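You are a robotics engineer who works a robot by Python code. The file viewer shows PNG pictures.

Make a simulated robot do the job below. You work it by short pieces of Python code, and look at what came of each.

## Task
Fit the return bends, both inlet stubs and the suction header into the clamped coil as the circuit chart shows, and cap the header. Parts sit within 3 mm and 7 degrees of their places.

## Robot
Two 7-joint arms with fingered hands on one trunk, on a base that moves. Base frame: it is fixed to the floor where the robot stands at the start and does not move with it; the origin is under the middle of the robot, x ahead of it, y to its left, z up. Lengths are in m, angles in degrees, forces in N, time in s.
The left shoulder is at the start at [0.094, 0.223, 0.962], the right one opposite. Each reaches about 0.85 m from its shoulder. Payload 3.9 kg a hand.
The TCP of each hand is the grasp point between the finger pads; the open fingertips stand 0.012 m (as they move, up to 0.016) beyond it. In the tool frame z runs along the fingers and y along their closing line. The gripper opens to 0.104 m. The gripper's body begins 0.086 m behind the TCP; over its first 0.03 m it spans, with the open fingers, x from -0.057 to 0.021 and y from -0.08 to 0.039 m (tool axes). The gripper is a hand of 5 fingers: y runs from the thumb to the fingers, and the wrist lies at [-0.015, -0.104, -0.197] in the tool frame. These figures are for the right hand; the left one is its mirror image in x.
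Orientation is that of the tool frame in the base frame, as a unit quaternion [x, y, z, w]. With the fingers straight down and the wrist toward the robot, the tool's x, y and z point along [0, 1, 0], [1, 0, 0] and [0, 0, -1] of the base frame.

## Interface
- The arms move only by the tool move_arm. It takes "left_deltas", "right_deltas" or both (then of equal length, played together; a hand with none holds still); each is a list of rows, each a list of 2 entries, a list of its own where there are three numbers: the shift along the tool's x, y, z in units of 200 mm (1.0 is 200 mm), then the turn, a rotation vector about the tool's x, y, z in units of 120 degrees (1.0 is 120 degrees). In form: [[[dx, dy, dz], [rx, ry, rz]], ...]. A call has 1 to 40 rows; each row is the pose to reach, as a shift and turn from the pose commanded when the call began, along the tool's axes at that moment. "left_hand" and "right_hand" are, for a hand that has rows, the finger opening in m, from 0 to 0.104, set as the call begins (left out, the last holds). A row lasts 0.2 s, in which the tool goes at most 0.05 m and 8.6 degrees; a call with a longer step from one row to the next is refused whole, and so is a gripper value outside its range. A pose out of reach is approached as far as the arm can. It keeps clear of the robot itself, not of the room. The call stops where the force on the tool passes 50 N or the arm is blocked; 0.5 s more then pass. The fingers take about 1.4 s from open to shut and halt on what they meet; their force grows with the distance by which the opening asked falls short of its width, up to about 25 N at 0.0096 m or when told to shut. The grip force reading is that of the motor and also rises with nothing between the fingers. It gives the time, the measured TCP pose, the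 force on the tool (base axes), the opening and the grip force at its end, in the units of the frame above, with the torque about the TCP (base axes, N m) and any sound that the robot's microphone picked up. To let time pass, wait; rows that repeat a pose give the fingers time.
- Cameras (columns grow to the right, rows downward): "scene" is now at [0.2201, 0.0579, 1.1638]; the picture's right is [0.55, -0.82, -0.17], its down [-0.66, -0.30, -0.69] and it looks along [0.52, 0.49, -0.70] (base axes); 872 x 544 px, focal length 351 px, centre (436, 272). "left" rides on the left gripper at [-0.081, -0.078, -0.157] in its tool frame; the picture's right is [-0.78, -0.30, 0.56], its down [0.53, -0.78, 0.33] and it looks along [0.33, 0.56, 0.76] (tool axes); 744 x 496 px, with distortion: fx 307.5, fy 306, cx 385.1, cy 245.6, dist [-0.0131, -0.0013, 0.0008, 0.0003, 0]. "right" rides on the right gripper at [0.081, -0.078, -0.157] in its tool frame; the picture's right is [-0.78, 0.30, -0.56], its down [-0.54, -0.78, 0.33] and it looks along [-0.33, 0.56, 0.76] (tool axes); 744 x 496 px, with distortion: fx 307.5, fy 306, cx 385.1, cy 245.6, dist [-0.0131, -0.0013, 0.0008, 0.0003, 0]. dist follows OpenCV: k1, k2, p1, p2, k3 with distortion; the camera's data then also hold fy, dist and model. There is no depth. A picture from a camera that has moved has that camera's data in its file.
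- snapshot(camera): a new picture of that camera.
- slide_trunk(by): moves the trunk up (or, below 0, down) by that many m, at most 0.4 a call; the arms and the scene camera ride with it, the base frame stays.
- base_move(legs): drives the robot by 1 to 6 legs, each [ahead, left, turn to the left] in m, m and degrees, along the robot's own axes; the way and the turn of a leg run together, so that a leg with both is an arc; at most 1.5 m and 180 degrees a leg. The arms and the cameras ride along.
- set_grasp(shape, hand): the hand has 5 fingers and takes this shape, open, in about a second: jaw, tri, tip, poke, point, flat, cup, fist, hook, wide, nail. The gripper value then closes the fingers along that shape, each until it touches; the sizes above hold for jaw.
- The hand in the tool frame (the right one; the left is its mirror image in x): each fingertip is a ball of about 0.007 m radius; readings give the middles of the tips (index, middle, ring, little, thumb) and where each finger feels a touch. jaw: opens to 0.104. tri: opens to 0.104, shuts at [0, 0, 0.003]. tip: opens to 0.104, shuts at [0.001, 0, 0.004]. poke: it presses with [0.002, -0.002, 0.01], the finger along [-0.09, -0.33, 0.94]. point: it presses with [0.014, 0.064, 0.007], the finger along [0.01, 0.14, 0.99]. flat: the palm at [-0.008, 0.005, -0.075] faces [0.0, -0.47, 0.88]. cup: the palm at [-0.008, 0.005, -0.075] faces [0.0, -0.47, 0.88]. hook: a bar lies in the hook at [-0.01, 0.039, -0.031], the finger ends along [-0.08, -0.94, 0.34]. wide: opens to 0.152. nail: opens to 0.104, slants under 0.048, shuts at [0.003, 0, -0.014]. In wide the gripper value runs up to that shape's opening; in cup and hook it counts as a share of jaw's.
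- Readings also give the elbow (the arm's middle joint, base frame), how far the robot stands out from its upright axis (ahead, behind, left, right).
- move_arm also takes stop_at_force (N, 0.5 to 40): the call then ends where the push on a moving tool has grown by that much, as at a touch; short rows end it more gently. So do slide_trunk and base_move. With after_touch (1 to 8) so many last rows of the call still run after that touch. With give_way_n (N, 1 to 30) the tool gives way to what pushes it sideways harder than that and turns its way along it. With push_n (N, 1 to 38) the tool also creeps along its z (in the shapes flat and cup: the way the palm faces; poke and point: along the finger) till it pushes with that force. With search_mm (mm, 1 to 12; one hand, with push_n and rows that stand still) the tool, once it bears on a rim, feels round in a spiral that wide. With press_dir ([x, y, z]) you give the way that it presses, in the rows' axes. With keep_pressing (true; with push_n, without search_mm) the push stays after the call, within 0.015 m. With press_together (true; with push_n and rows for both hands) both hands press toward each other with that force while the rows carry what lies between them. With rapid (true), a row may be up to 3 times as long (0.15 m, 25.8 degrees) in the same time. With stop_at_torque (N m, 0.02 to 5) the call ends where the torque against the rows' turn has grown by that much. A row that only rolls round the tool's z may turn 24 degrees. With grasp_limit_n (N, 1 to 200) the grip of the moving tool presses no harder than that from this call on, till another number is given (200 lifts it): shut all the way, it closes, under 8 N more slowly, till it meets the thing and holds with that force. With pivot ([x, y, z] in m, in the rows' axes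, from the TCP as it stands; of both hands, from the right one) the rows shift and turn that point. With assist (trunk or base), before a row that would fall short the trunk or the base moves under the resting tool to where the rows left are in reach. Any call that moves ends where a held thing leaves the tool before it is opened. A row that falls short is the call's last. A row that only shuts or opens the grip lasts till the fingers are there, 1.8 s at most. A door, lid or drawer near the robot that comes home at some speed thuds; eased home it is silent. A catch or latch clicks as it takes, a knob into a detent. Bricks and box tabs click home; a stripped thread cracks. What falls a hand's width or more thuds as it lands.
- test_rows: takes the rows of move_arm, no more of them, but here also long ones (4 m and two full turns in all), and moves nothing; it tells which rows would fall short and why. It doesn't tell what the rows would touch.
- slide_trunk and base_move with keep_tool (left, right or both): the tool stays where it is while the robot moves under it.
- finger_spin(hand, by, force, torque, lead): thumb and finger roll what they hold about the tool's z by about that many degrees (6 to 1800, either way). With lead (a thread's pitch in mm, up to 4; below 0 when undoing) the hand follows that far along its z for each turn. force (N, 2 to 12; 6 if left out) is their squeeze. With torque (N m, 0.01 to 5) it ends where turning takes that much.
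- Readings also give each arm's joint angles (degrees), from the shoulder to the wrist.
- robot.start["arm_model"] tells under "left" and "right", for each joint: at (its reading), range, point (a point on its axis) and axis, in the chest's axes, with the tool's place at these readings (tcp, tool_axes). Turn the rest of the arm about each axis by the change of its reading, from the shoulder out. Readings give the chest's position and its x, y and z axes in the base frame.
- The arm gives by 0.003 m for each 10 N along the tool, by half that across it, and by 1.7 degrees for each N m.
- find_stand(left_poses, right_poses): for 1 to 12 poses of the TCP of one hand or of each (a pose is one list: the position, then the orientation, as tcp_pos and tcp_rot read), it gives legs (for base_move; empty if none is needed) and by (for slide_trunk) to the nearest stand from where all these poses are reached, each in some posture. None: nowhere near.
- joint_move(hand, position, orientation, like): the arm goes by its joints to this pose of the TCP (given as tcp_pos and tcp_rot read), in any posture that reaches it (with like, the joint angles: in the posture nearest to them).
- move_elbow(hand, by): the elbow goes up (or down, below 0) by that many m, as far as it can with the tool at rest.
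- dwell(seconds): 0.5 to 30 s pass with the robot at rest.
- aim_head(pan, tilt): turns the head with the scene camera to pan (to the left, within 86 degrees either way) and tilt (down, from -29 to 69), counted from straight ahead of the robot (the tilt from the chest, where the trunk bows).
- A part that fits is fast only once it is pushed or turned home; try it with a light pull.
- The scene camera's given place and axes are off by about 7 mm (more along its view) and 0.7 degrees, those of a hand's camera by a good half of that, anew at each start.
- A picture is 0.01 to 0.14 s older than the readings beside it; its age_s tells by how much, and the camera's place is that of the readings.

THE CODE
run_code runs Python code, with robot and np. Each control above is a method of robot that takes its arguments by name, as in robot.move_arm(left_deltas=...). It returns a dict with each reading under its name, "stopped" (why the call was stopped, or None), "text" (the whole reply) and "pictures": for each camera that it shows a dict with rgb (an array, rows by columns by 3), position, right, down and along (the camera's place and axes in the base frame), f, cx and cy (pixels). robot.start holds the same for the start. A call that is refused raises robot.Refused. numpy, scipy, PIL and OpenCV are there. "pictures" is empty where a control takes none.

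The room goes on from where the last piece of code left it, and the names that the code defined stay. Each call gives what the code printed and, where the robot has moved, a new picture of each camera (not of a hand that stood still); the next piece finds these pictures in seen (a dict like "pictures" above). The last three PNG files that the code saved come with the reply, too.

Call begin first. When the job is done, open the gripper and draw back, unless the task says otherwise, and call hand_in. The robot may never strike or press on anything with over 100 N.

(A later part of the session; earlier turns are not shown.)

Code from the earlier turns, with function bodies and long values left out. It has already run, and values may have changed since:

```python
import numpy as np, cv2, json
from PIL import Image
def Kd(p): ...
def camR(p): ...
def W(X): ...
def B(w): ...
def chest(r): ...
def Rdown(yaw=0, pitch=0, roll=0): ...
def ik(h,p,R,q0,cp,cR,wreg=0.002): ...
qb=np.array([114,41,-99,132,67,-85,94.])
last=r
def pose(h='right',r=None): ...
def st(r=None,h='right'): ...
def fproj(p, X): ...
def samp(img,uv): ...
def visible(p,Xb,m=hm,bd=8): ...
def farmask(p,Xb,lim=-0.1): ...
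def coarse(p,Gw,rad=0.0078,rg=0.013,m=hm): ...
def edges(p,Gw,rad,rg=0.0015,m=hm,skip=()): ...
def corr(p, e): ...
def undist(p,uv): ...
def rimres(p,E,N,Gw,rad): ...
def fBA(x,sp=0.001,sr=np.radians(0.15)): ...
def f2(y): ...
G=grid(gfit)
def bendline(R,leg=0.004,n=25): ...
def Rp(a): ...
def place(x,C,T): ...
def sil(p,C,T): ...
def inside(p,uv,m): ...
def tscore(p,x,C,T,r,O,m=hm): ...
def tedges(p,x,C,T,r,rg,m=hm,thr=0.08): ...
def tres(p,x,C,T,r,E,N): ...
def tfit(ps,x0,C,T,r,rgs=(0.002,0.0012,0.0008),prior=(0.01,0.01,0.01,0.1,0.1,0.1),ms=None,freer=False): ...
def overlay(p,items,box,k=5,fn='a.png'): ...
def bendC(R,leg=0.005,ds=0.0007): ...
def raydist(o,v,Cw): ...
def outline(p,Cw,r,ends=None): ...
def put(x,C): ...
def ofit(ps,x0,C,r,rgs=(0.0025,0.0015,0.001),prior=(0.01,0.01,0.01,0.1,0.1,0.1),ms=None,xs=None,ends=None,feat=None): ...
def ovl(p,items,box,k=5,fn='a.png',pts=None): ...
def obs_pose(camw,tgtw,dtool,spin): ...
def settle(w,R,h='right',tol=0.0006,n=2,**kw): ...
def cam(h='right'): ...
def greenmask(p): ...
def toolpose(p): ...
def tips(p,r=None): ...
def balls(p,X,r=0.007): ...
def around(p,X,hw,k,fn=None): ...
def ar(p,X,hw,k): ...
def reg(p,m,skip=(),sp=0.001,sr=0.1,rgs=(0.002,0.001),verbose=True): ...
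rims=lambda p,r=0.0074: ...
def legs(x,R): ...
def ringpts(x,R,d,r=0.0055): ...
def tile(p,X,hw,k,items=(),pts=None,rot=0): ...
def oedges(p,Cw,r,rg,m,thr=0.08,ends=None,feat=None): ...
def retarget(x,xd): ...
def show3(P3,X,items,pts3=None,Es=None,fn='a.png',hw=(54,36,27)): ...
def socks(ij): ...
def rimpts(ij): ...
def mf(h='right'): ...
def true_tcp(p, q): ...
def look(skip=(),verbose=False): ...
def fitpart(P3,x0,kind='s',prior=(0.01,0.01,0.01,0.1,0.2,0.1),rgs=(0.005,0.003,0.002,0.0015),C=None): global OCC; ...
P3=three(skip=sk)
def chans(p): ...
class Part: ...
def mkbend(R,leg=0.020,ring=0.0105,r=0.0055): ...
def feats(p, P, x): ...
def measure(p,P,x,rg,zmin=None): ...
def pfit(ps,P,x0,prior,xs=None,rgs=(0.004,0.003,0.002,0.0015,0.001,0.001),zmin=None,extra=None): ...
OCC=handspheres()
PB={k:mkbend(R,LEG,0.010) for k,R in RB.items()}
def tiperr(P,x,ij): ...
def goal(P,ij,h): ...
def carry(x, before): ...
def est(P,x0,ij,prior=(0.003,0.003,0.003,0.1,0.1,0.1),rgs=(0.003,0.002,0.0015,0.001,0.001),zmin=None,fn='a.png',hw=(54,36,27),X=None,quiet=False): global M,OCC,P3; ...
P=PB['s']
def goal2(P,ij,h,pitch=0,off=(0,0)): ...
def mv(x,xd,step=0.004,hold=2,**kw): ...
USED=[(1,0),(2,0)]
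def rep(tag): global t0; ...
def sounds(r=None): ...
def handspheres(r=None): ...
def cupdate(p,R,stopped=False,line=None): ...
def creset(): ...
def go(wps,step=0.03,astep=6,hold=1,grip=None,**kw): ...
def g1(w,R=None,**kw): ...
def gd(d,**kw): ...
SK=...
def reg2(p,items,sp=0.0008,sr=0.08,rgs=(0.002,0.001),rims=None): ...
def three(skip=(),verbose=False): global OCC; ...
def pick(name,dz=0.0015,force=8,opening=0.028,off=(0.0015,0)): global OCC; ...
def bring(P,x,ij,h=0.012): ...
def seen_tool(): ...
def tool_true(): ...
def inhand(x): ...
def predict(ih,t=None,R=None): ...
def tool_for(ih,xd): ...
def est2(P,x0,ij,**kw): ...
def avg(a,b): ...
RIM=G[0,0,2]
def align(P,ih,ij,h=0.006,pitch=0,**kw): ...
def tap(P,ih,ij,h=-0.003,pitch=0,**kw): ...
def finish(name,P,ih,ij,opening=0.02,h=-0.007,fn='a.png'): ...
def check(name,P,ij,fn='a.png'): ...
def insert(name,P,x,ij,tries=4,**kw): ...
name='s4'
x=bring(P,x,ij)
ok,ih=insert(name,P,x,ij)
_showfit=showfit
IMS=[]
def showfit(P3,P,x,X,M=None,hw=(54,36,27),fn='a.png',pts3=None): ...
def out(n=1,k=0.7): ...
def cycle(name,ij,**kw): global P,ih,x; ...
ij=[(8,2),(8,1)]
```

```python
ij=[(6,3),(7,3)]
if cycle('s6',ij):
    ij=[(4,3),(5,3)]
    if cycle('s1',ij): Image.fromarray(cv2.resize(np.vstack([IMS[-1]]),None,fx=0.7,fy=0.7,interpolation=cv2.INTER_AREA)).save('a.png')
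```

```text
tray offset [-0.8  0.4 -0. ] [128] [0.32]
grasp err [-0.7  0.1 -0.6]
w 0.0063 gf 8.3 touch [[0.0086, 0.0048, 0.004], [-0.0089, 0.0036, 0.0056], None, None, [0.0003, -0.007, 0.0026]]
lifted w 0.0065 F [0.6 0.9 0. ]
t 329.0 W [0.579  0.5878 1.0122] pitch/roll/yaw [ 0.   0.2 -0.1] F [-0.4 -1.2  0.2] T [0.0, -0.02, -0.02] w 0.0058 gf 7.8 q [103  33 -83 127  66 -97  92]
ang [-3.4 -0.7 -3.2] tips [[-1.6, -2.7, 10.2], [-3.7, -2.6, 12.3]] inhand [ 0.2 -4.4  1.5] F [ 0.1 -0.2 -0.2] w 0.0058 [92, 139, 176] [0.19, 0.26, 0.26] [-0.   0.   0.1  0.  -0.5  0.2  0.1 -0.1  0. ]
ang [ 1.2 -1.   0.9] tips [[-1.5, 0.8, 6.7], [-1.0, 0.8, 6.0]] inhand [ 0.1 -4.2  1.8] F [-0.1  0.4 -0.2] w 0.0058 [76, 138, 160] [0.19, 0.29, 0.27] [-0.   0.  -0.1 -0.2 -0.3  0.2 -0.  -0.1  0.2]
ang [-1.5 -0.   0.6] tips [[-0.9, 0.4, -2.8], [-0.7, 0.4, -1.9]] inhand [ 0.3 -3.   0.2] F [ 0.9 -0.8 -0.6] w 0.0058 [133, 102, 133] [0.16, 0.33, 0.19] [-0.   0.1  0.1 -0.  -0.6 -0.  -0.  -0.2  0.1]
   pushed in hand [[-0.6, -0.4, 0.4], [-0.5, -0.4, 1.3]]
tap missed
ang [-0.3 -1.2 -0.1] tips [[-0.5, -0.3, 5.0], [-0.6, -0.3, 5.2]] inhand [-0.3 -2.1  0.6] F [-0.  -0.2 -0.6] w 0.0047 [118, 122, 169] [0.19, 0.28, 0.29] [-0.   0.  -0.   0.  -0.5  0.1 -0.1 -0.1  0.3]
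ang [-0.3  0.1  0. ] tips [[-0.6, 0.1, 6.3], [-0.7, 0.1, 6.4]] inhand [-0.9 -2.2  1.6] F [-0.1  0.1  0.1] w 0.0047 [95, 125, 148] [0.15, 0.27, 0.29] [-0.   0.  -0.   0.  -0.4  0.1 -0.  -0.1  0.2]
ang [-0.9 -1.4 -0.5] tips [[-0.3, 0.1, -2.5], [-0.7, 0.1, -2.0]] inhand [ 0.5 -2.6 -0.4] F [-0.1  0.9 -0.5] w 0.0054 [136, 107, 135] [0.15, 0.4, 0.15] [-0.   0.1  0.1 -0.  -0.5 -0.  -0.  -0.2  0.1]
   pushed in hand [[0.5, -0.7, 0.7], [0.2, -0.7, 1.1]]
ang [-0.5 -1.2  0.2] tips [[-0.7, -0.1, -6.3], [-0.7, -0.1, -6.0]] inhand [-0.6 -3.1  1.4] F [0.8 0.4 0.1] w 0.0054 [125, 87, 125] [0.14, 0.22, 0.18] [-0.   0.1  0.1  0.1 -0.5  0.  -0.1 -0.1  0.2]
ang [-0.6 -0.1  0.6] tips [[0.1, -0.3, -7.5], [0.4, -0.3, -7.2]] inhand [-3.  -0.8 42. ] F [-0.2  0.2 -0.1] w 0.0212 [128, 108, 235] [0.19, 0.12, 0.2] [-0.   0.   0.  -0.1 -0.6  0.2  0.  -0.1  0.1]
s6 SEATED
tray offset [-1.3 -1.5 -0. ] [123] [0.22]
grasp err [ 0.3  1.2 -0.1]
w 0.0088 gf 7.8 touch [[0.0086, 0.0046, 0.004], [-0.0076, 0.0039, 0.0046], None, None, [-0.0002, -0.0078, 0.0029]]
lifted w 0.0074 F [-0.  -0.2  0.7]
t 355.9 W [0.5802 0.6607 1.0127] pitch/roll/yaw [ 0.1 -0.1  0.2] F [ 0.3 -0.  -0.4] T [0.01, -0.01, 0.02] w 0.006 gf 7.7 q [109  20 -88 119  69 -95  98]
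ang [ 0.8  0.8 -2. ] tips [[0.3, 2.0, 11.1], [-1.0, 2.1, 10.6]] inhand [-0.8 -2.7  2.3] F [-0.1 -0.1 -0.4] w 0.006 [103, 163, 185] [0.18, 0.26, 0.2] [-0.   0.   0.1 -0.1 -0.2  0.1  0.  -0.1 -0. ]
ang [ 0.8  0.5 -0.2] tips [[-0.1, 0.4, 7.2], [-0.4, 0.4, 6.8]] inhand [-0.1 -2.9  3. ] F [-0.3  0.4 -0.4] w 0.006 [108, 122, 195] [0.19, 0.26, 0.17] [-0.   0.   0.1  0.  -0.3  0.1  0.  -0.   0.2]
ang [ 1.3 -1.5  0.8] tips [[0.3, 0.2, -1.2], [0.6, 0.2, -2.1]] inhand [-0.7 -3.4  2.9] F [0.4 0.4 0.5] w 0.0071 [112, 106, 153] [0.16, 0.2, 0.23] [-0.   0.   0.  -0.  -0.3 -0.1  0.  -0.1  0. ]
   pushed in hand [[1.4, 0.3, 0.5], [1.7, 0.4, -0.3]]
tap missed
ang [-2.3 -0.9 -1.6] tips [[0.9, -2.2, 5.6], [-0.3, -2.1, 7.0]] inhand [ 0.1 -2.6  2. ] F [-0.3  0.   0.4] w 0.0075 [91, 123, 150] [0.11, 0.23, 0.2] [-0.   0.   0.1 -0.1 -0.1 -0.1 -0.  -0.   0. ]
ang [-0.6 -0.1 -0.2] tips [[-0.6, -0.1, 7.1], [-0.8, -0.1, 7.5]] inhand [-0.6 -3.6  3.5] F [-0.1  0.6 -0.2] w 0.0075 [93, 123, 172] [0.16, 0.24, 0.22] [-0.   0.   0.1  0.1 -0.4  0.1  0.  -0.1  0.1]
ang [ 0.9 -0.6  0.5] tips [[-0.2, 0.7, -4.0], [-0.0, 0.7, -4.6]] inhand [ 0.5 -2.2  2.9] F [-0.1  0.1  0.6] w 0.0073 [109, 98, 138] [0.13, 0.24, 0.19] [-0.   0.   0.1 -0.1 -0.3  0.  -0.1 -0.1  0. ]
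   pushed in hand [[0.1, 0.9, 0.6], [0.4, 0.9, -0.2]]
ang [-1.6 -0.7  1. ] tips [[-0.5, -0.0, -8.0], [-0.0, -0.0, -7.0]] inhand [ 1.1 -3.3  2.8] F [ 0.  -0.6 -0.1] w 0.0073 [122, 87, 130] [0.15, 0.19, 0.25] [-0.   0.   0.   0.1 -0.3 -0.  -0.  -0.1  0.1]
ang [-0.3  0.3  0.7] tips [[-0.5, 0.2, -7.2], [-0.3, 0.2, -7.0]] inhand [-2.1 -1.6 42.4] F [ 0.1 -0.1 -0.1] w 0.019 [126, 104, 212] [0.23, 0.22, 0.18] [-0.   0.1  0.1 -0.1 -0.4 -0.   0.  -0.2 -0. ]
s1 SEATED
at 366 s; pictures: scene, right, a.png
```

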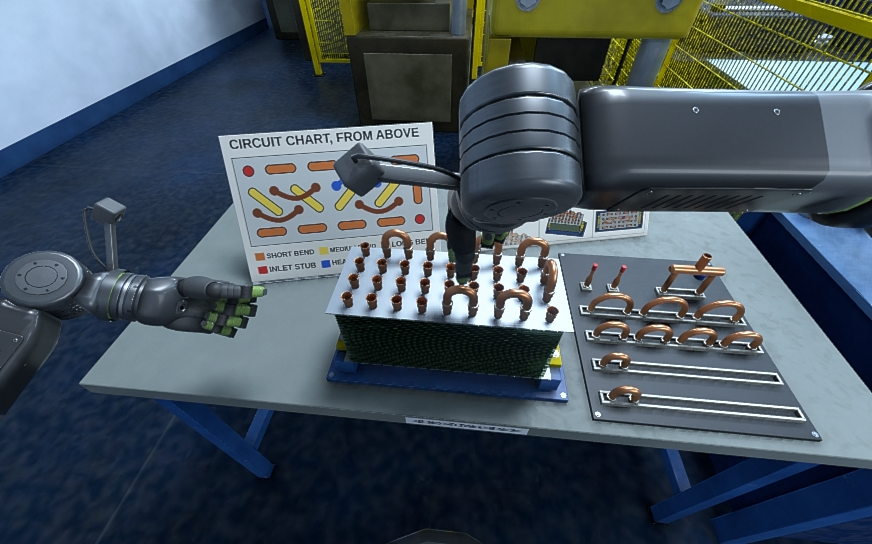

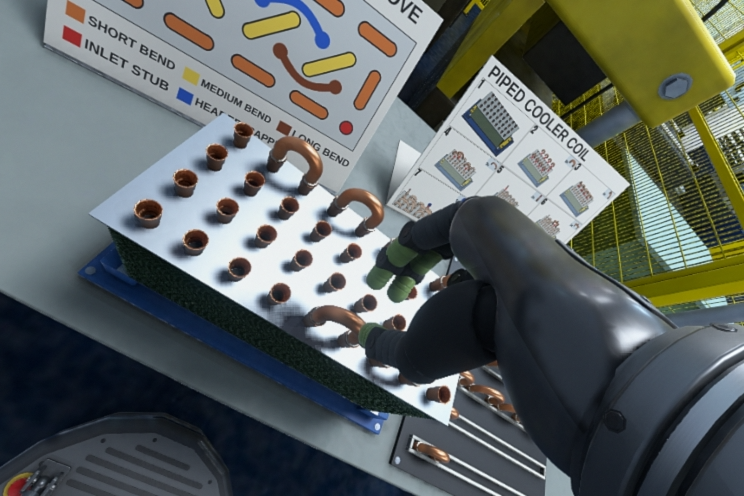

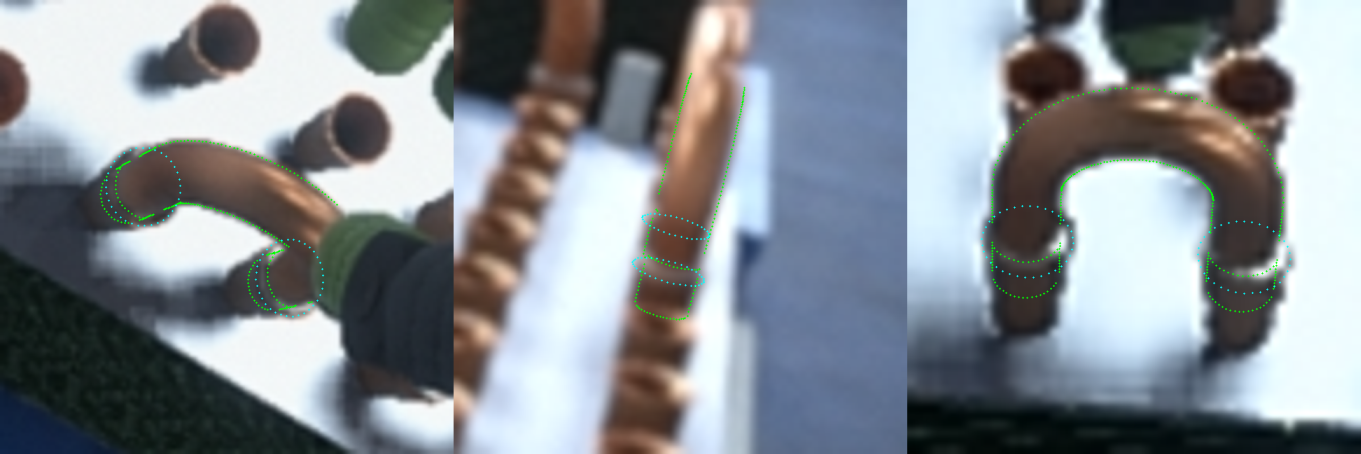

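```python
def insert(name,P,x,ij,tries=4,**kw):
    x=est2(P,x,ij,fn='m');ih=inhand(x)
    if abs(np.degrees(x[3:5])).max()>12: print('TOO TILTED');return False,ih
    for k in range(tries):
        for n_ in range(3):
            x,ih,d=align(P,ih,ij,fn='m')
            if d<0.0012: break
        else: print('UNSTEADY');return False,ih
        x,te,push=tap(P,ih,ij,fn='m')
        if -1.8<te[:,2].max()<0.3 and abs(push[:,2]).max()<0.8 and abs(te[:,:2]).max()<1.2: x,te,push=tap(P,ih,ij,h=-0.0042,fn='m')
        if te[:,2].max()<-1.5 and abs(te[:,:2]).max()<2.0 and push[:,2].max()<1.6:
            return finish(name,P,ih,ij,**kw),ih
        print('tap missed');ih=inhand(x);gd((0,0,0.009),step=0.003,hold=1);x=est2(P,predict(ih),ij,fn='m');ih=inhand(x)
        if abs(np.degrees(x[3:5])).max()>10 or last['right_gripper_width']<0.003: print('GRIP UPSET');return False,ih
    return False,ih
ij=[(2,3),(3,3)]
if cycle('s0',ij):
    ij=[(0,3),(1,3)];cycle('s5',ij)
```

```text
tray offset [-1.6  0.3 -0. ] [129] [0.29]
grasp err [ 1.1  0.9 -0.3]
w 0.0065 gf 8.5 touch [[0.0076, 0.0071, 0.0043], [-0.0094, 0.0062, 0.0038], None, None, [-0.0002, -0.0055, 0.0023]]
lifted w 0.0064 F [-0.6  0.2 -1.6]
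t 383.8 W [0.5799 0.7292 1.0144] pitch/roll/yaw [-0.2  0.1  0.2] F [ 0.4  0.7 -0.4] T [0.0, -0.01, -0.01] w 0.0069 gf 8.4 q [110   8 -89 109  70 -95 100]
ang [-0.7  7.6  3.3] tips [[-3.7, -1.7, 12.8], [-1.8, -1.6, 13.2]] inhand [-1.7 -0.7  2.2] F [ 0.2  0.1 -0.7] w 0.0069 [111, 118, 185] [0.19, 0.29, 0.14] [-0.   0.   0.1 -0.1 -0.2  0.2 -0.  -0.  -0.1]
ang [0.6 1.3 0.3] tips [[-1.1, -0.7, 6.2], [-1.0, -0.7, 5.8]] inhand [-2.7  0.3  2. ] F [ 0.   0.2 -0.3] w 0.0069 [113, 114, 106] [0.16, 0.28, 0.2] [ 0.   0.   0.1  0.2 -0.2  0.3 -0.   0.   0.2]
ang [-1.9 -2.4  0.7] tips [[0.6, -0.4, -3.0], [0.8, -0.4, -1.8]] inhand [-0.6  0.1  0. ] F [ 0.5 -0.5  0.2] w 0.0064 [111, 101, 15] [0.16, 0.19, 0.11] [ 0.   0.   0.1 -0.1 -0.   0.  -0.  -0.  -0.1]
   pushed in hand [[1.2, -0.8, 0.0], [1.3, -0.8, 1.3]]
ang [-2.  -2.   0.2] tips [[0.4, -0.5, -7.0], [0.3, -0.5, -5.7]] inhand [-1.4 -0.6  0.1] F [ 0.9  0.8 -0.3] w 0.0064 [105, 86, 0] [0.16, 0.24, None] [-0.   0.   0.1  0.1 -0.1  0.1  0.   0.   0. ]
ang [0.5 0.7 0.5] tips [[-0.6, 0.6, -7.6], [-0.4, 0.6, -7.9]] inhand [-1.4 -5.1 42.1] F [-0.1  0.4  0.4] w 0.0187 [153, 107, 211] [0.13, 0.2, 0.19] [-0.   0.1  0.1  0.1 -0.4  0.2  0.  -0.1 -0.1]
s0 SEATED
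tray offset [-0.  -0.7 -0. ] [130] [0.27]
grasp err [0.7 0.3 0.7]
w 0.0069 gf 8.0 touch [[0.0075, 0.0054, 0.0048], [-0.0091, 0.0062, 0.0035], None, None, [-0.0001, -0.0059, 0.0031]]
lifted w 0.0063 F [ 0.3  0.3 -0.3]
t 409.4 W [0.5784 0.7987 1.0129] pitch/roll/yaw [ 0.2 -0.3  0.4] F [-0.1 -0.4 -0.6] T [0.0, 0.01, 0.02] w 0.0061 gf 7.7 q [116  -5 -94  96  74 -90 102]
ang [-1.1  5.1  6.3] tips [[-3.7, -0.5, 11.2], [0.1, -0.3, 11.9]] inhand [ 0.4 -0.2  2. ] F [-0.1  0.1 -0.2] w 0.0061 [116, 130, 172] [0.19, 0.28, 0.2] [-0.   0.   0.1 -0.2  0.1  0.1  0.  -0.1 -0.1]
ang [ 0.3  1.  -0.4] tips [[-1.4, 0.4, 5.4], [-1.7, 0.4, 5.2]] inhand [ 1.  -0.9  0.8] F [ 0.1 -0.1 -0.3] w 0.0061 [118, 101, 162] [0.16, 0.3, 0.25] [-0.   0.   0.1 -0.1 -0.1  0.1  0.  -0.1  0. ]
ang [-0.5 -0.   0.4] tips [[-0.2, 0.1, -4.0], [-0.1, 0.1, -3.7]] inhand [ 0.1 -2.1  1.1] F [-1.1  0.5  0.3] w 0.0061 [127, 97, 136] [0.19, 0.29, 0.22] [-0.   0.1  0.1 -0.2 -0.4  0.1 -0.  -0.2 -0. ]
   pushed in hand [[0.0, -0.1, -0.1], [0.1, -0.1, 0.3]]
  STOPPED: stopped in row 4 (right hand): the force on the tool changed by as much as was asked; the commanded pose now lies on the row's line, as far along as t
ang [-0.6 -0.1 -0. ] tips [[-0.2, -0.1, -6.9], [-0.4, -0.1, -6.6]] inhand [-0.9 -0.7  0.5] F [ 0.1 -0.   1.3] w 0.0061 [124, 66, 118] [0.13, 0.33, 0.13] [-0.   0.   0.1  0.  -0.5  0.1 -0.  -0.1 -0.1]
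ang [-0.1 -0.2 -0.3] tips [[0.1, 0.1, -7.4], [-0.2, 0.1, -7.4]] inhand [-0.8 -4.7 42.2] F [-0.3 -0.   0.4] w 0.0181 [145, 114, 225] [0.14, 0.27, 0.24] [-0.   0.1  0.1 -0.1 -0.4  0.2 -0.  -0.1 -0. ]
s5 SEATED
at 416 s; pictures: scene, right, a.png
```

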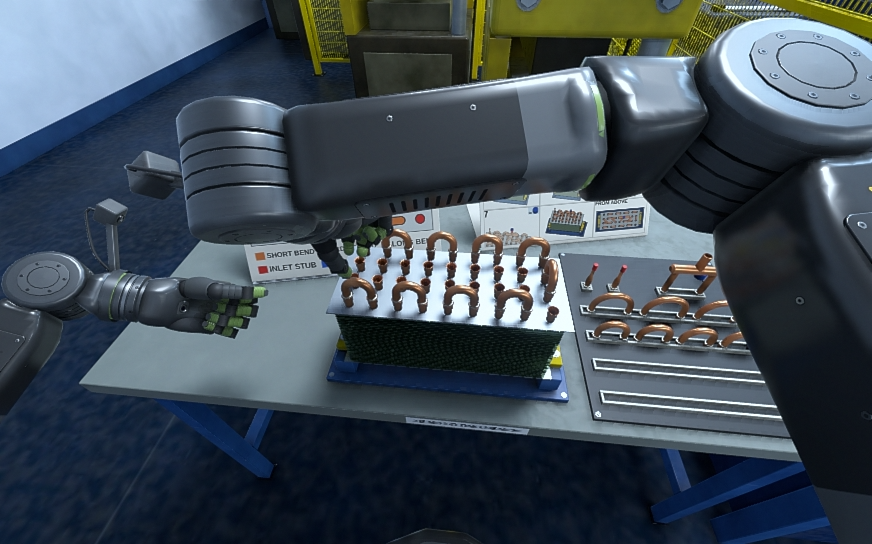

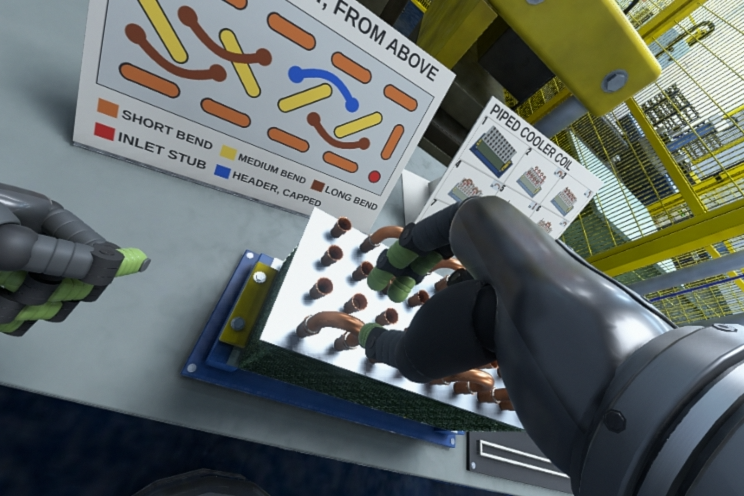

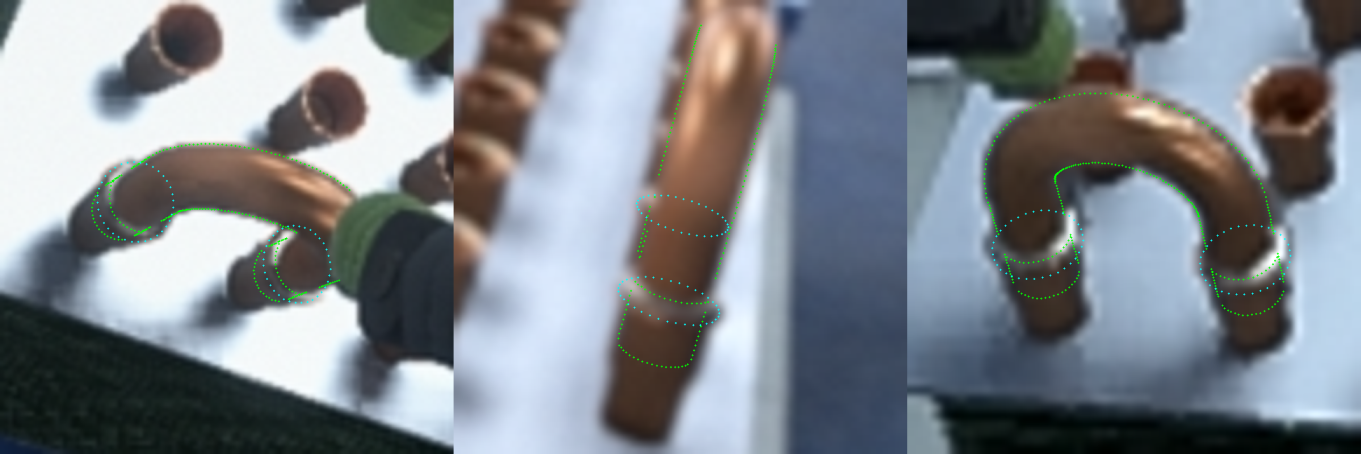

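```python
ZSAFE=1.08
cp,cR=chest(last)
MED=[[(6,2),(7,1)],[(4,2),(5,1)],[(2,1),(3,2)],[(0,1),(1,2)]]
for ij in MED:
    xd=goal(PB['m'],ij,0.0)
    for z in(1.0,1.085):
        q,e,m=ik('right',B(np.r_[xd[:2],z]),Rdown(np.degrees(xd[5])),qb,cp,cR,0.02);print(ij,np.degrees(xd[5]).round(),z,np.round(q),round(e*1000),round(m))
ij=MED[0];cycle('m3',ij,dz=0.002)
```

```text
[(6, 2), (7, 1)] 45.0 1.0 [ 96.  43. -79. 114.  79. -68.  29.] 0 30
[(6, 2), (7, 1)] 45.0 1.085 [108.  41. -78. 108.  91. -73.  26.] 0 36
[(4, 2), (5, 1)] 45.0 1.0 [ 98.  31. -82. 109.  75. -68.  37.] 0 35
[(4, 2), (5, 1)] 45.0 1.085 [109.  29. -80. 104.  87. -72.  33.] 0 40
[(2, 1), (3, 2)] -45.0 1.0 [ 122.   -9. -108.   82.   93.  -97.  129.] 0 14
[(2, 1), (3, 2)] -45.0 1.085 [ 132.   -9. -107.   76.  100. -100.  121.] 0 14
[(0, 1), (1, 2)] -45.0 1.0 [ 117.  -21. -104.   65.   89. -102.  125.] 0 2
[(0, 1), (1, 2)] -45.0 1.085 [ 128.  -21. -103.   58.   97. -105.  116.] 0 2
tray offset [ 1.  -1.3 -0. ] [174] [0.16]
grasp err [ 0.8 -0.3 -0.7]
w 0.0052 gf 8.2 touch [[0.0096, 0.0046, 0.0046], [-0.0081, 0.0058, 0.0025], None, None, [0.0006, -0.0057, 0.0032]]
lifted w 0.0051 F [-0.4  0.2 -0.4]
t 435.8 W [0.6315 0.5905 1.0178] pitch/roll/yaw [ 0.   0.4 45.2] F [ 0.4 -0.6  0. ] T [-0.03, 0.01, -0.01] w 0.0051 gf 8.4 q [102  42 -83 112  83 -66  29]
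ang [-0.7  1.9 47.3] tips [[0.3, -0.7, 11.5], [1.5, 0.6, 12.1]] inhand [-0.4 -0.3 -0.7] F [-0.1 -0.  -0.3] w 0.0051 [177, 255, 196] [0.22, 0.29, 0.17] [-0.   0.   0.2  0.1 -0.1  0.6 -0.1 -0.1  0. ]
ang [ 0.3  3.6 44.8] tips [[-3.1, -0.6, 5.1], [-3.4, -0.9, 4.9]] inhand [ 0.1 -0.   1.4] F [-0.1 -0.3 -0.6] w 0.0051 [167, 220, 202] [0.25, 0.24, 0.31] [ 0.   0.   0.2  0.2 -0.1  0.6 -0.2 -0.   0. ]
ang [-0.2 -3.  45.3] tips [[0.9, 1.3, 6.0], [0.9, 1.3, 6.1]] inhand [-0.7 -0.1  1.5] F [ 0.2  0.  -0.5] w 0.0051 [173, 255, 190] [0.23, 0.3, 0.19] [-0.   0.   0.2  0.1 -0.   0.7 -0.  -0.   0. ]
ang [ 0.1  2.3 45.9] tips [[-2.7, -0.8, 4.4], [-2.3, -0.5, 4.3]] inhand [-0.1  0.2  0.9] F [-0.1 -0.3 -0.5] w 0.0051 [169, 230, 205] [0.25, 0.22, 0.3] [ 0.   0.   0.2  0.2 -0.1  0.5 -0.1 -0.   0. ]
UNSTEADY
at 439 s; pictures: scene, right, a.png
```

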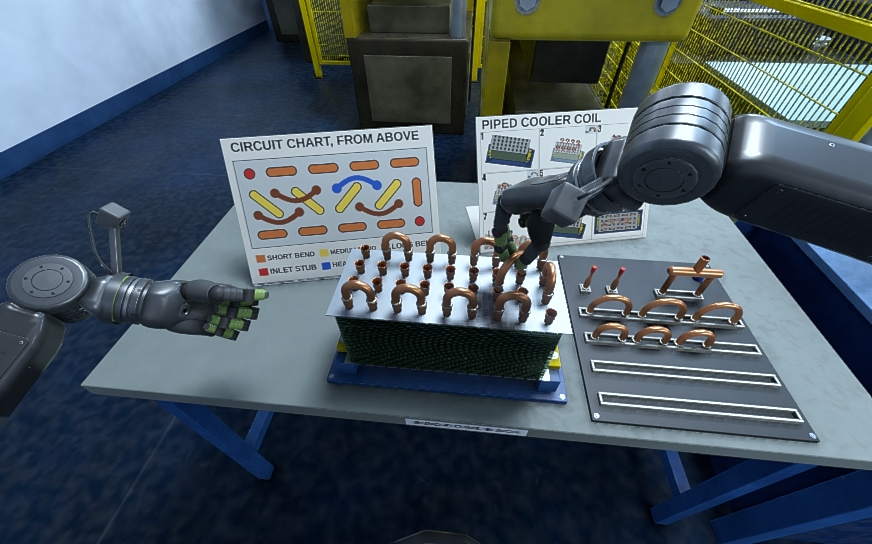

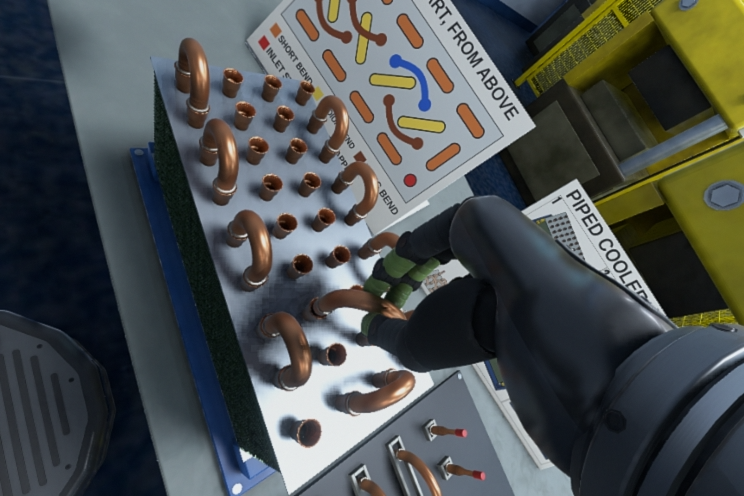

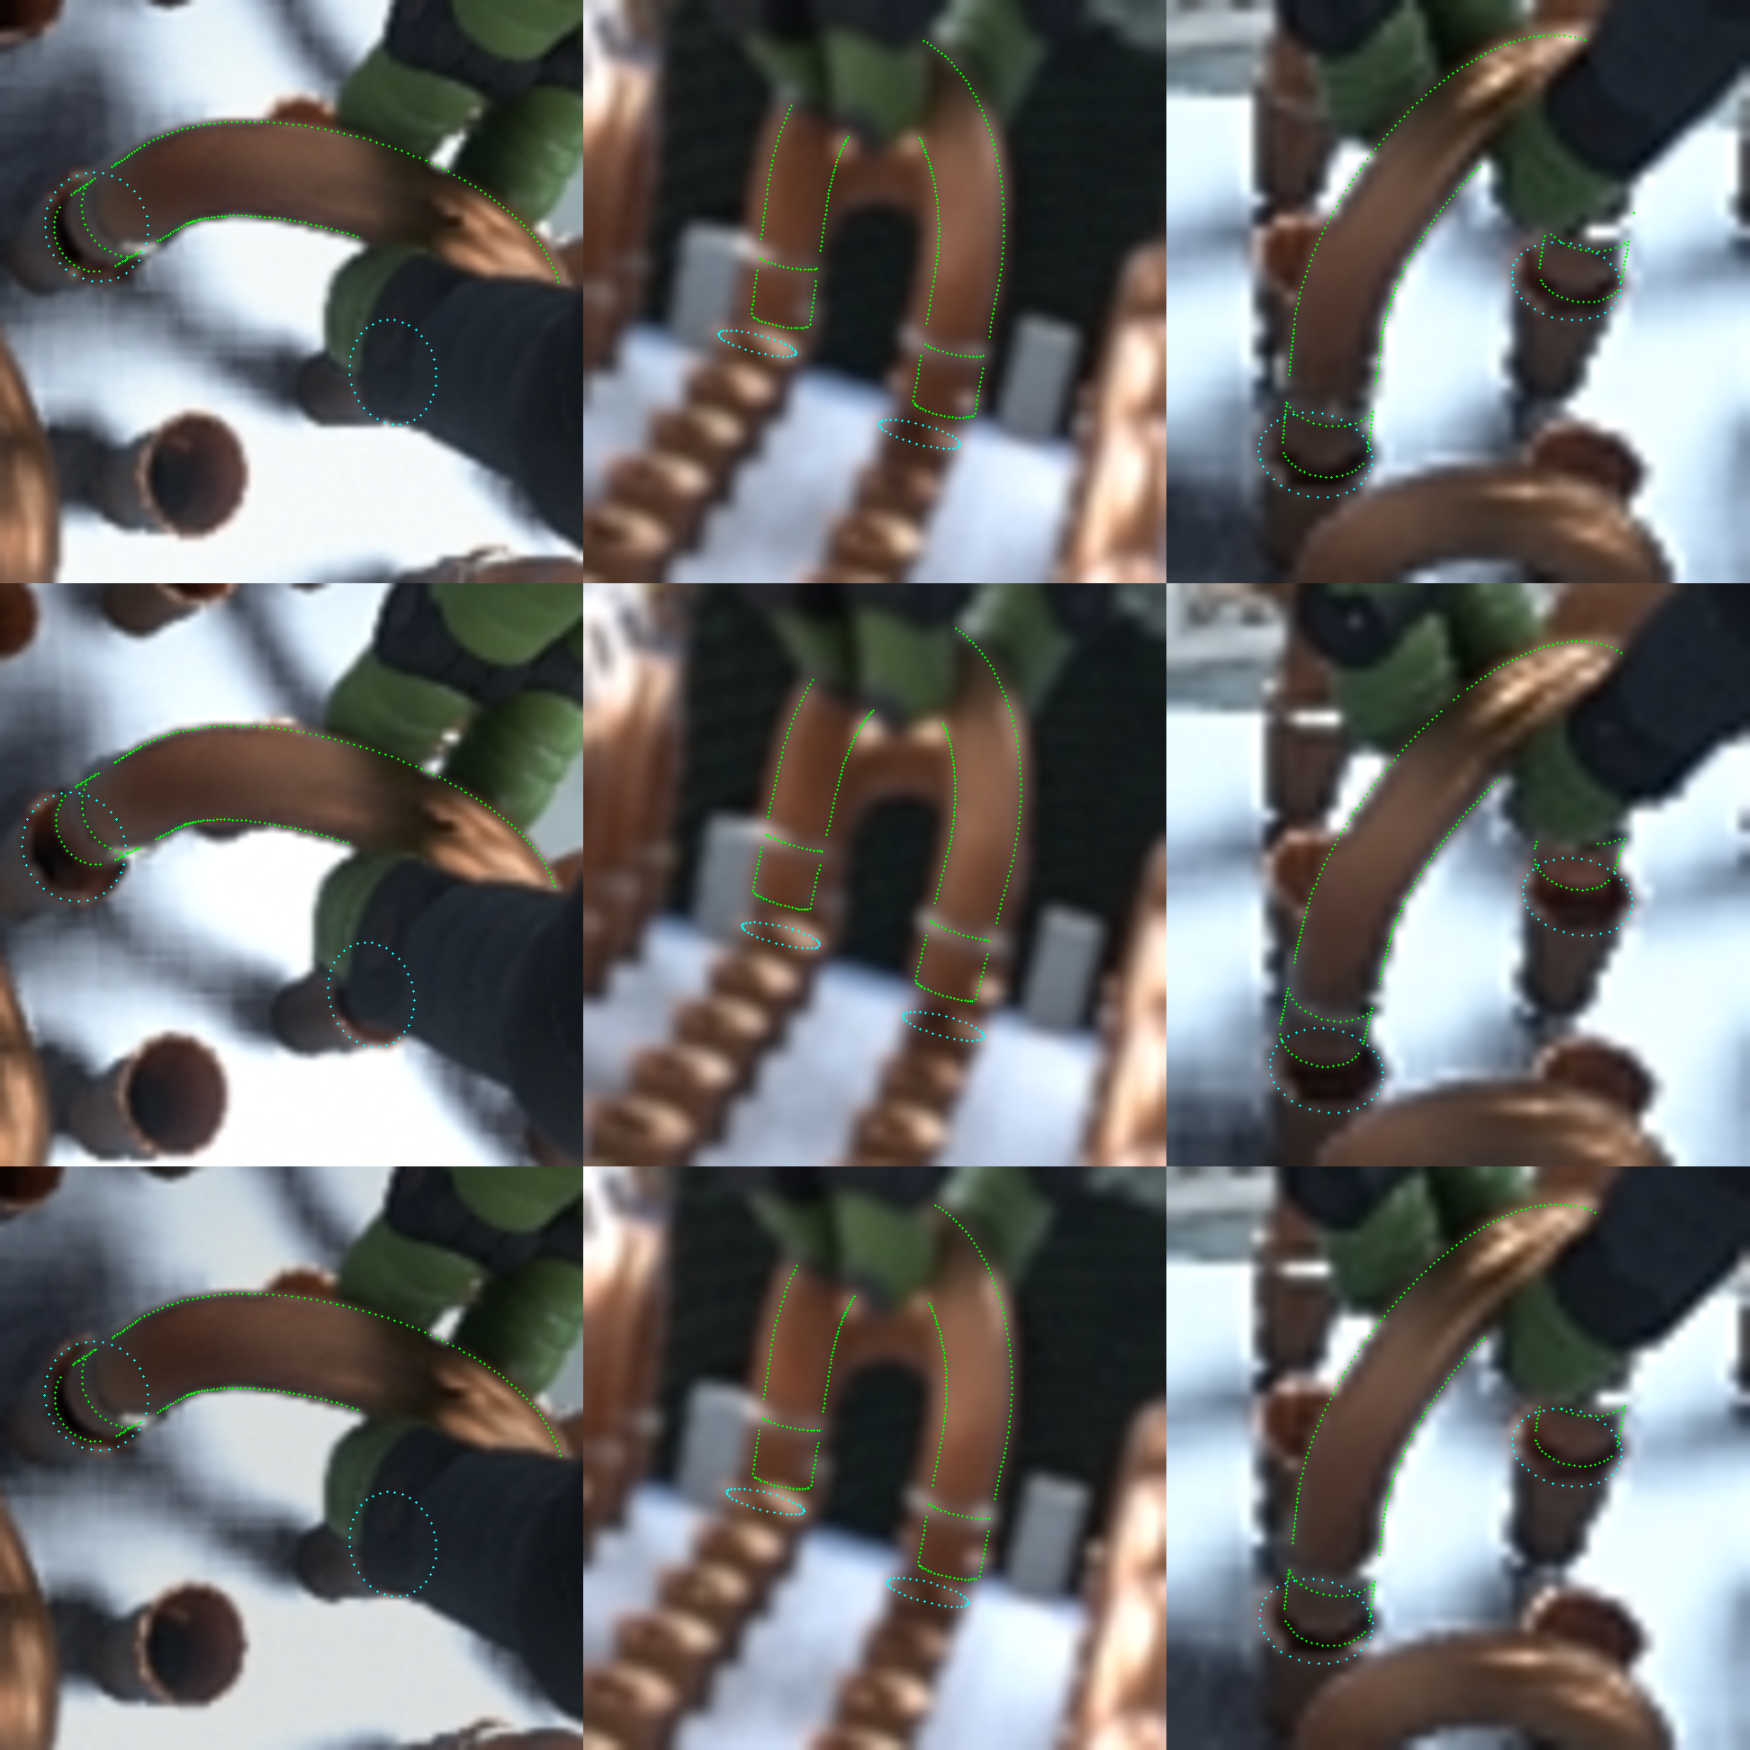

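```python
GF=B(G).reshape(-1,3)
def rimmask(p,S):
    if p['cam']=='left': return 1
    v=undist(p,S.reshape(-1,2))@camR(p).T;o=p['position'];Q=o+v*((RIM-o[2])/v[:,2])[:,None]
    rho=np.linalg.norm(Q[:,None,:2]-GF[None,:,:2],axis=2).min(1).reshape(S.shape[:2])
    return np.where((rho>0.0064)&(rho<0.009),0.0,1.0)
def measure(p,P,x,rg,zmin=None):
    Q,N,K=feats(p,P,x);Rm=Rp(x[3:6]);Qw=B(x[:3])+Q@Rm.T;Nw=N@Rm.T
    if zmin is not None: k=Qw[:,2]>zmin;Q,K,Qw,Nw=Q[k],K[k],Qw[k],Nw[k]
    if not len(Q): return Q,np.zeros((0,2)),np.zeros((0,2)),np.zeros(0),K
    a=fproj(p,Qw);px=np.linalg.norm(Qw[0]-p['position'])/p['f']
    v=Qw-p['position'];tg=np.cross(Nw,v/np.linalg.norm(v,axis=1)[:,None]);t2=fproj(p,Qw+tg*1e-4)-a;n2=np.c_[t2[:,1],-t2[:,0]];n2/=np.linalg.norm(n2,axis=1)[:,None]
    n2*=np.sign((n2*(fproj(p,Qw+Nw*1e-4)-a)).sum(1))[:,None]
    rp=max(1.2,rg/px);t=np.arange(-rp,rp+1e-9,0.1);S=a[:,None]+n2[:,None]*t[None,:,None];ch=chans(p);dd=0.6*n2[:,None]
    g=[samp(c,S-dd)-samp(c,S+dd) for c in ch]
    chroma=np.clip(1.2*g[1]+0.8*g[2],-0.1,None)
    if getattr(P,'blue',False): chroma=np.clip(-(1.2*g[1]+0.8*g[2]),-0.1,None)
    sc=np.abs(g[0])*(1 if rg<0.0026 else 0.5)+1.5*chroma
    rd=[samp(c,S)-0.5*(samp(c,S-2.5*dd)+samp(c,S+2.5*dd)) for c in ch]
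    sc=np.where((K==2)[:,None],rd[0]-1.0*rd[2],sc)*np.exp(-0.5*(t/(1.3*rp))**2)
    pk=np.zeros(sc.shape,bool);pk[:,1:-1]=(sc[:,1:-1]>=sc[:,:-2])&(sc[:,1:-1]>=sc[:,2:])
    msk=np.where((K==2)[:,None],1,rimmask(p,S)) if x[2]>0.9 else 1
    sc=sc*pk*msk
    k=sc.argmax(1);I=np.arange(len(a));E=S[I,k];wgt=np.clip(sc[I,k]/0.3,0,1)
    ins=samp(ch[2],E-1.8*n2);out_=samp(ch[2],E+1.8*n2)
    if getattr(P,'blue',False): ins,out_=-ins,-out_
    ok=(sc[I,k]>0.08)&inside(p,E,None)&((K==2)|(ins>out_+0.04))
    dens=(np.linalg.norm(a[:,None]-a[None],axis=2)<1.0).sum(1);wgt=wgt/np.sqrt(dens)
    return Q[ok],E[ok],n2[ok],wgt[ok],K[ok]
xs=predict(ih,*tool_true())
for dp in(0,-2.5,-5):
    x0=xs.copy();x0[4]+=np.radians(dp)
    x,info,M=pfit(P3,P,x0,(0.003,0.003,0.003,0.1,0.1,0.1),rgs=(0.003,0.002,0.0015,0.001,0.001))
    print(dp,np.degrees(x[3:]).round(1),tiperr(P,x,ij).tolist(),info['good'],info['med'],info['sh'])
showfit(P3,P,x,put(x,P.tips).mean(0)+(0,0,0.015),M,pts3=rimpts(ij));out(1,1.0)
```

```text
0 [ 0.3  1.3 47. ] [[-2.5, -0.5, 4.4], [-1.5, 0.6, 4.2]] 233.8 [0.25, 0.35, 0.24] [-0.   0.   0.1  0.1 -0.   0.4 -0.1 -0.  -0. ]
-2.5 [-0.4 -0.2 45.8] [[-0.7, -0.2, 4.3], [-0.3, 0.1, 4.6]] 259.7 [0.2, 0.29, 0.19] [-0.   0.   0.1  0.1 -0.1  0.6 -0.1 -0.   0.1]
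-5 [-0.5 -0.2 45.6] [[-0.6, -0.2, 4.3], [-0.4, 0.0, 4.7]] 262.5 [0.17, 0.31, 0.18] [-0.   0.   0.1  0.1 -0.1  0.6 -0.1 -0.   0.1]
at 439 s; pictures: a.png
```

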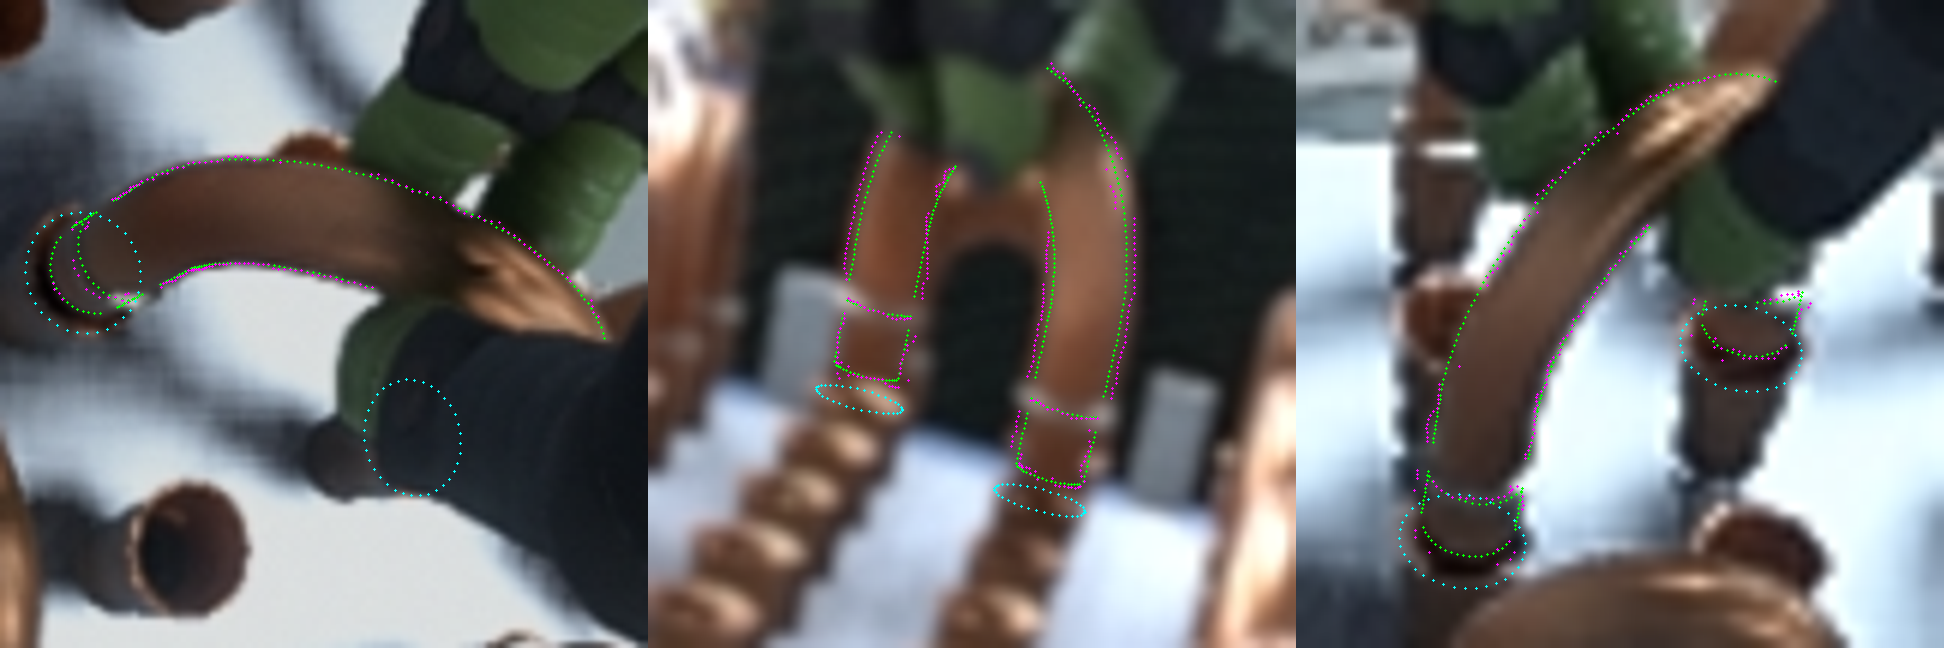

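```python
def est(P,x0,ij,prior=(0.003,0.003,0.003,0.1,0.1,0.1),rgs=(0.003,0.002,0.0015,0.001,0.001),zmin=None,fn='m',hw=(54,36,27),X=None,quiet=False,starts=((0,0),(0,3),(0,-3))):
    global OCC,P3,M
    P3=three(skip=list(ij)+list(USED));OCC=handspheres();res=[]
    for dr,dp in starts:
        xs=x0.copy();xs[3:5]+=np.radians([dr,dp]);res.append(pfit(P3,P,x0,prior,xs=xs,rgs=rgs,zmin=zmin))
    x,info,M=max(res,key=lambda a:a[1]['good'])
    spread=max(abs(W(put(r_[0],P.tips))-W(put(x,P.tips))).max() for r_ in res)*1000
    if not quiet: print('ang',np.degrees(x[3:]).round(1),'tips',tiperr(P,x,ij).tolist(),'inhand',(pose()[1].T@(B(x[:3])-pose()[0])*1000).round(1),'F',mf(),'w',last['right_gripper_width'],info['n'],'spread',round(spread,1))
    showfit(P3,P,x,put(x,P.tips).mean(0)+(0,0,0.014) if X is None else X,None,hw,fn,rimpts(ij))
    return x
ok,ih=insert('m3',P,x,ij);out(1 if ok else 3,0.7 if ok else 0.9)
```

```text
ang [-0.5 -0.2 45.6] tips [[-0.6, -0.2, 4.3], [-0.4, 0.0, 4.8]] inhand [-0.6  0.1  0.6] F [-0.1 -0.3 -0.5] w 0.0051 [145, 267, 191] spread 0.0
ang [-0.3  0.4 45.4] tips [[-0.4, -0.4, 4.7], [-0.3, -0.4, 5.0]] inhand [ 0.2 -1.4 -0.3] F [ 0.4  0.1 -0.3] w 0.0051 [149, 267, 192] spread 0.0
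ang [ 0.6  0.4 45. ] tips [[-0.3, -0.3, -3.6], [-0.5, -0.4, -4.2]] inhand [-2.2 -0.3 -0.6] F [-0.  -0.9 -0.5] w 0.0052 [141, 207, 138] spread 0.0
   pushed in hand [[0.1, -0.2, -0.1], [-0.0, -0.3, -0.6]]
ang [ 1.4  0.5 43.9] tips [[-0.7, -0.1, -7.4], [-1.5, -0.9, -8.6]] inhand [-1.6  0.7  0.2] F [ 0.   0.1 -0.5] w 0.0052 [137, 198, 130] spread 0.2
ang [ 0.1 -0.4 44.8] tips [[0.9, 0.2, -8.2], [0.6, -0.1, -8.3]] inhand [-2.6 -0.2 42.1] F [0.1 0.3 0.6] w 0.0207 [135, 292, 212] spread 0.1
m3 SEATED
at 445 s; pictures: scene, right, a.png
```

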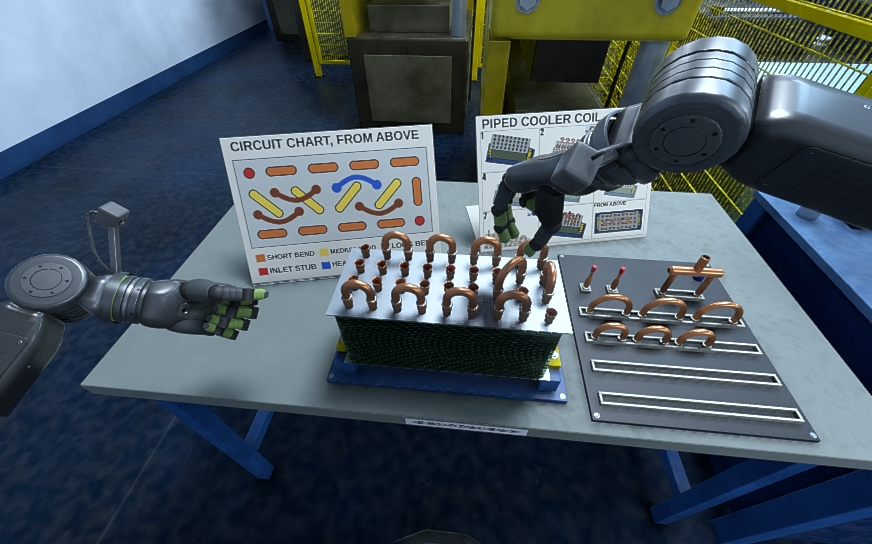

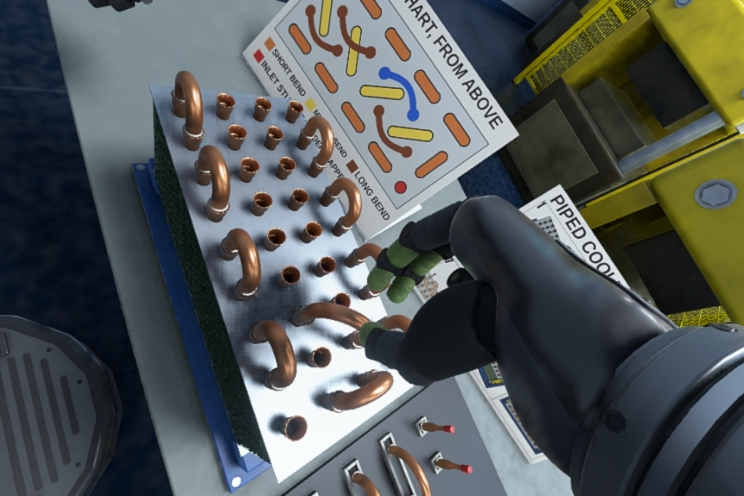

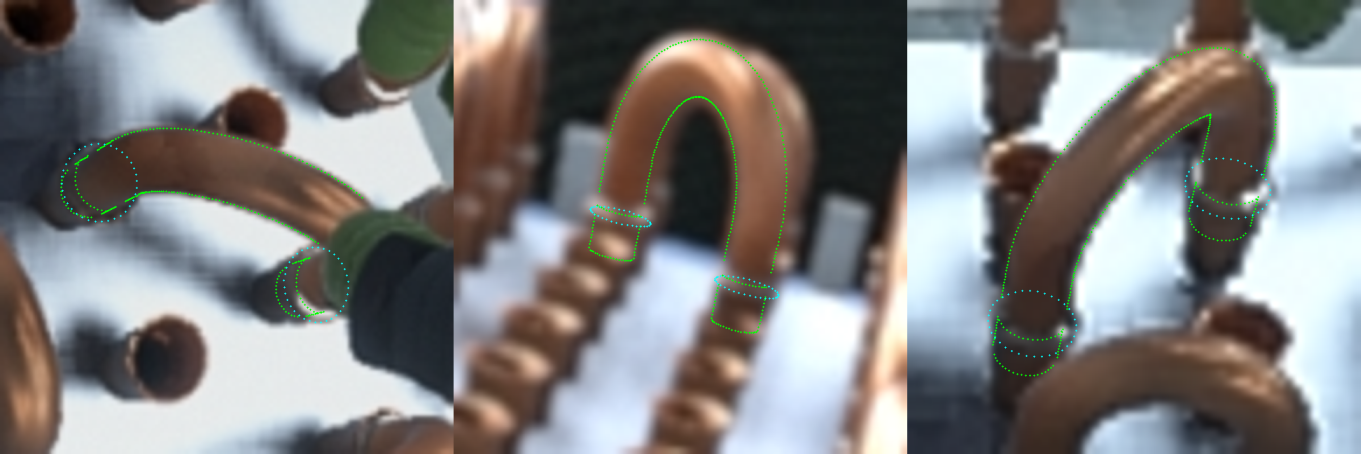

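```python
ij=MED[1];cycle('m2',ij,dz=0.0023)
```

```text
tray offset [ 0.2 -0.3 -0. ] [174] [0.17]
grasp err [ 0.8  0.5 -0.7]
w 0.0086 gf 8.2 touch [[0.009, 0.0044, 0.0038], [-0.0089, 0.0038, 0.0041], None, None, [-0.0002, -0.0086, 0.0033]]
lifted w 0.0084 F [-0.8 -0.4 -0.5]
t 462.1 W [0.6316 0.6609 1.0187] pitch/roll/yaw [ 0.1  0.1 45.3] F [ 0.7  0.1 -0.3] T [-0.01, -0.02, -0.01] w 0.0089 gf 8.3 q [102  30 -84 108  79 -67  37]
ang [ 0.5  2.  44.2] tips [[-0.7, 0.4, 10.2], [-1.4, -0.2, 9.8]] inhand [ 0.1 -2.   1.9] F [-0.3  0.1 -0.3] w 0.0089 [163, 258, 197] spread 0.1
ang [-0.   0.1 45.4] tips [[-0.4, 0.1, 4.9], [-0.3, 0.2, 4.9]] inhand [-0.5 -2.7  2.1] F [ 0.6  0.6 -0. ] w 0.0089 [150, 256, 193] spread 0.0
ang [-1.4 -0.7 45.8] tips [[-0.8, -0.3, -4.1], [-0.5, 0.1, -2.9]] inhand [-0.3 -1.9  3.1] F [ 0.1 -0.  -0.1] w 0.0069 [138, 190, 162] spread 0.2
   pushed in hand [[0.3, -0.1, -0.8], [0.5, 0.2, 0.5]]
ang [-1.4  0.3 45.6] tips [[-0.8, -0.1, -7.7], [-0.5, 0.1, -6.5]] inhand [-0.6 -1.7  1.2] F [ 0.9 -0.7  0. ] w 0.0084 [133, 170, 149] spread 0.0
ang [ 0.7  0.4 45.4] tips [[-0.7, 0.5, -6.8], [-0.5, 0.7, -7.4]] inhand [-2.  -3.  41.8] F [-0.  -0.4 -0.2] w 0.0191 [148, 218, 257] spread 0.1
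m2 SEATED
at 469 s; pictures: scene, right, a.png
```

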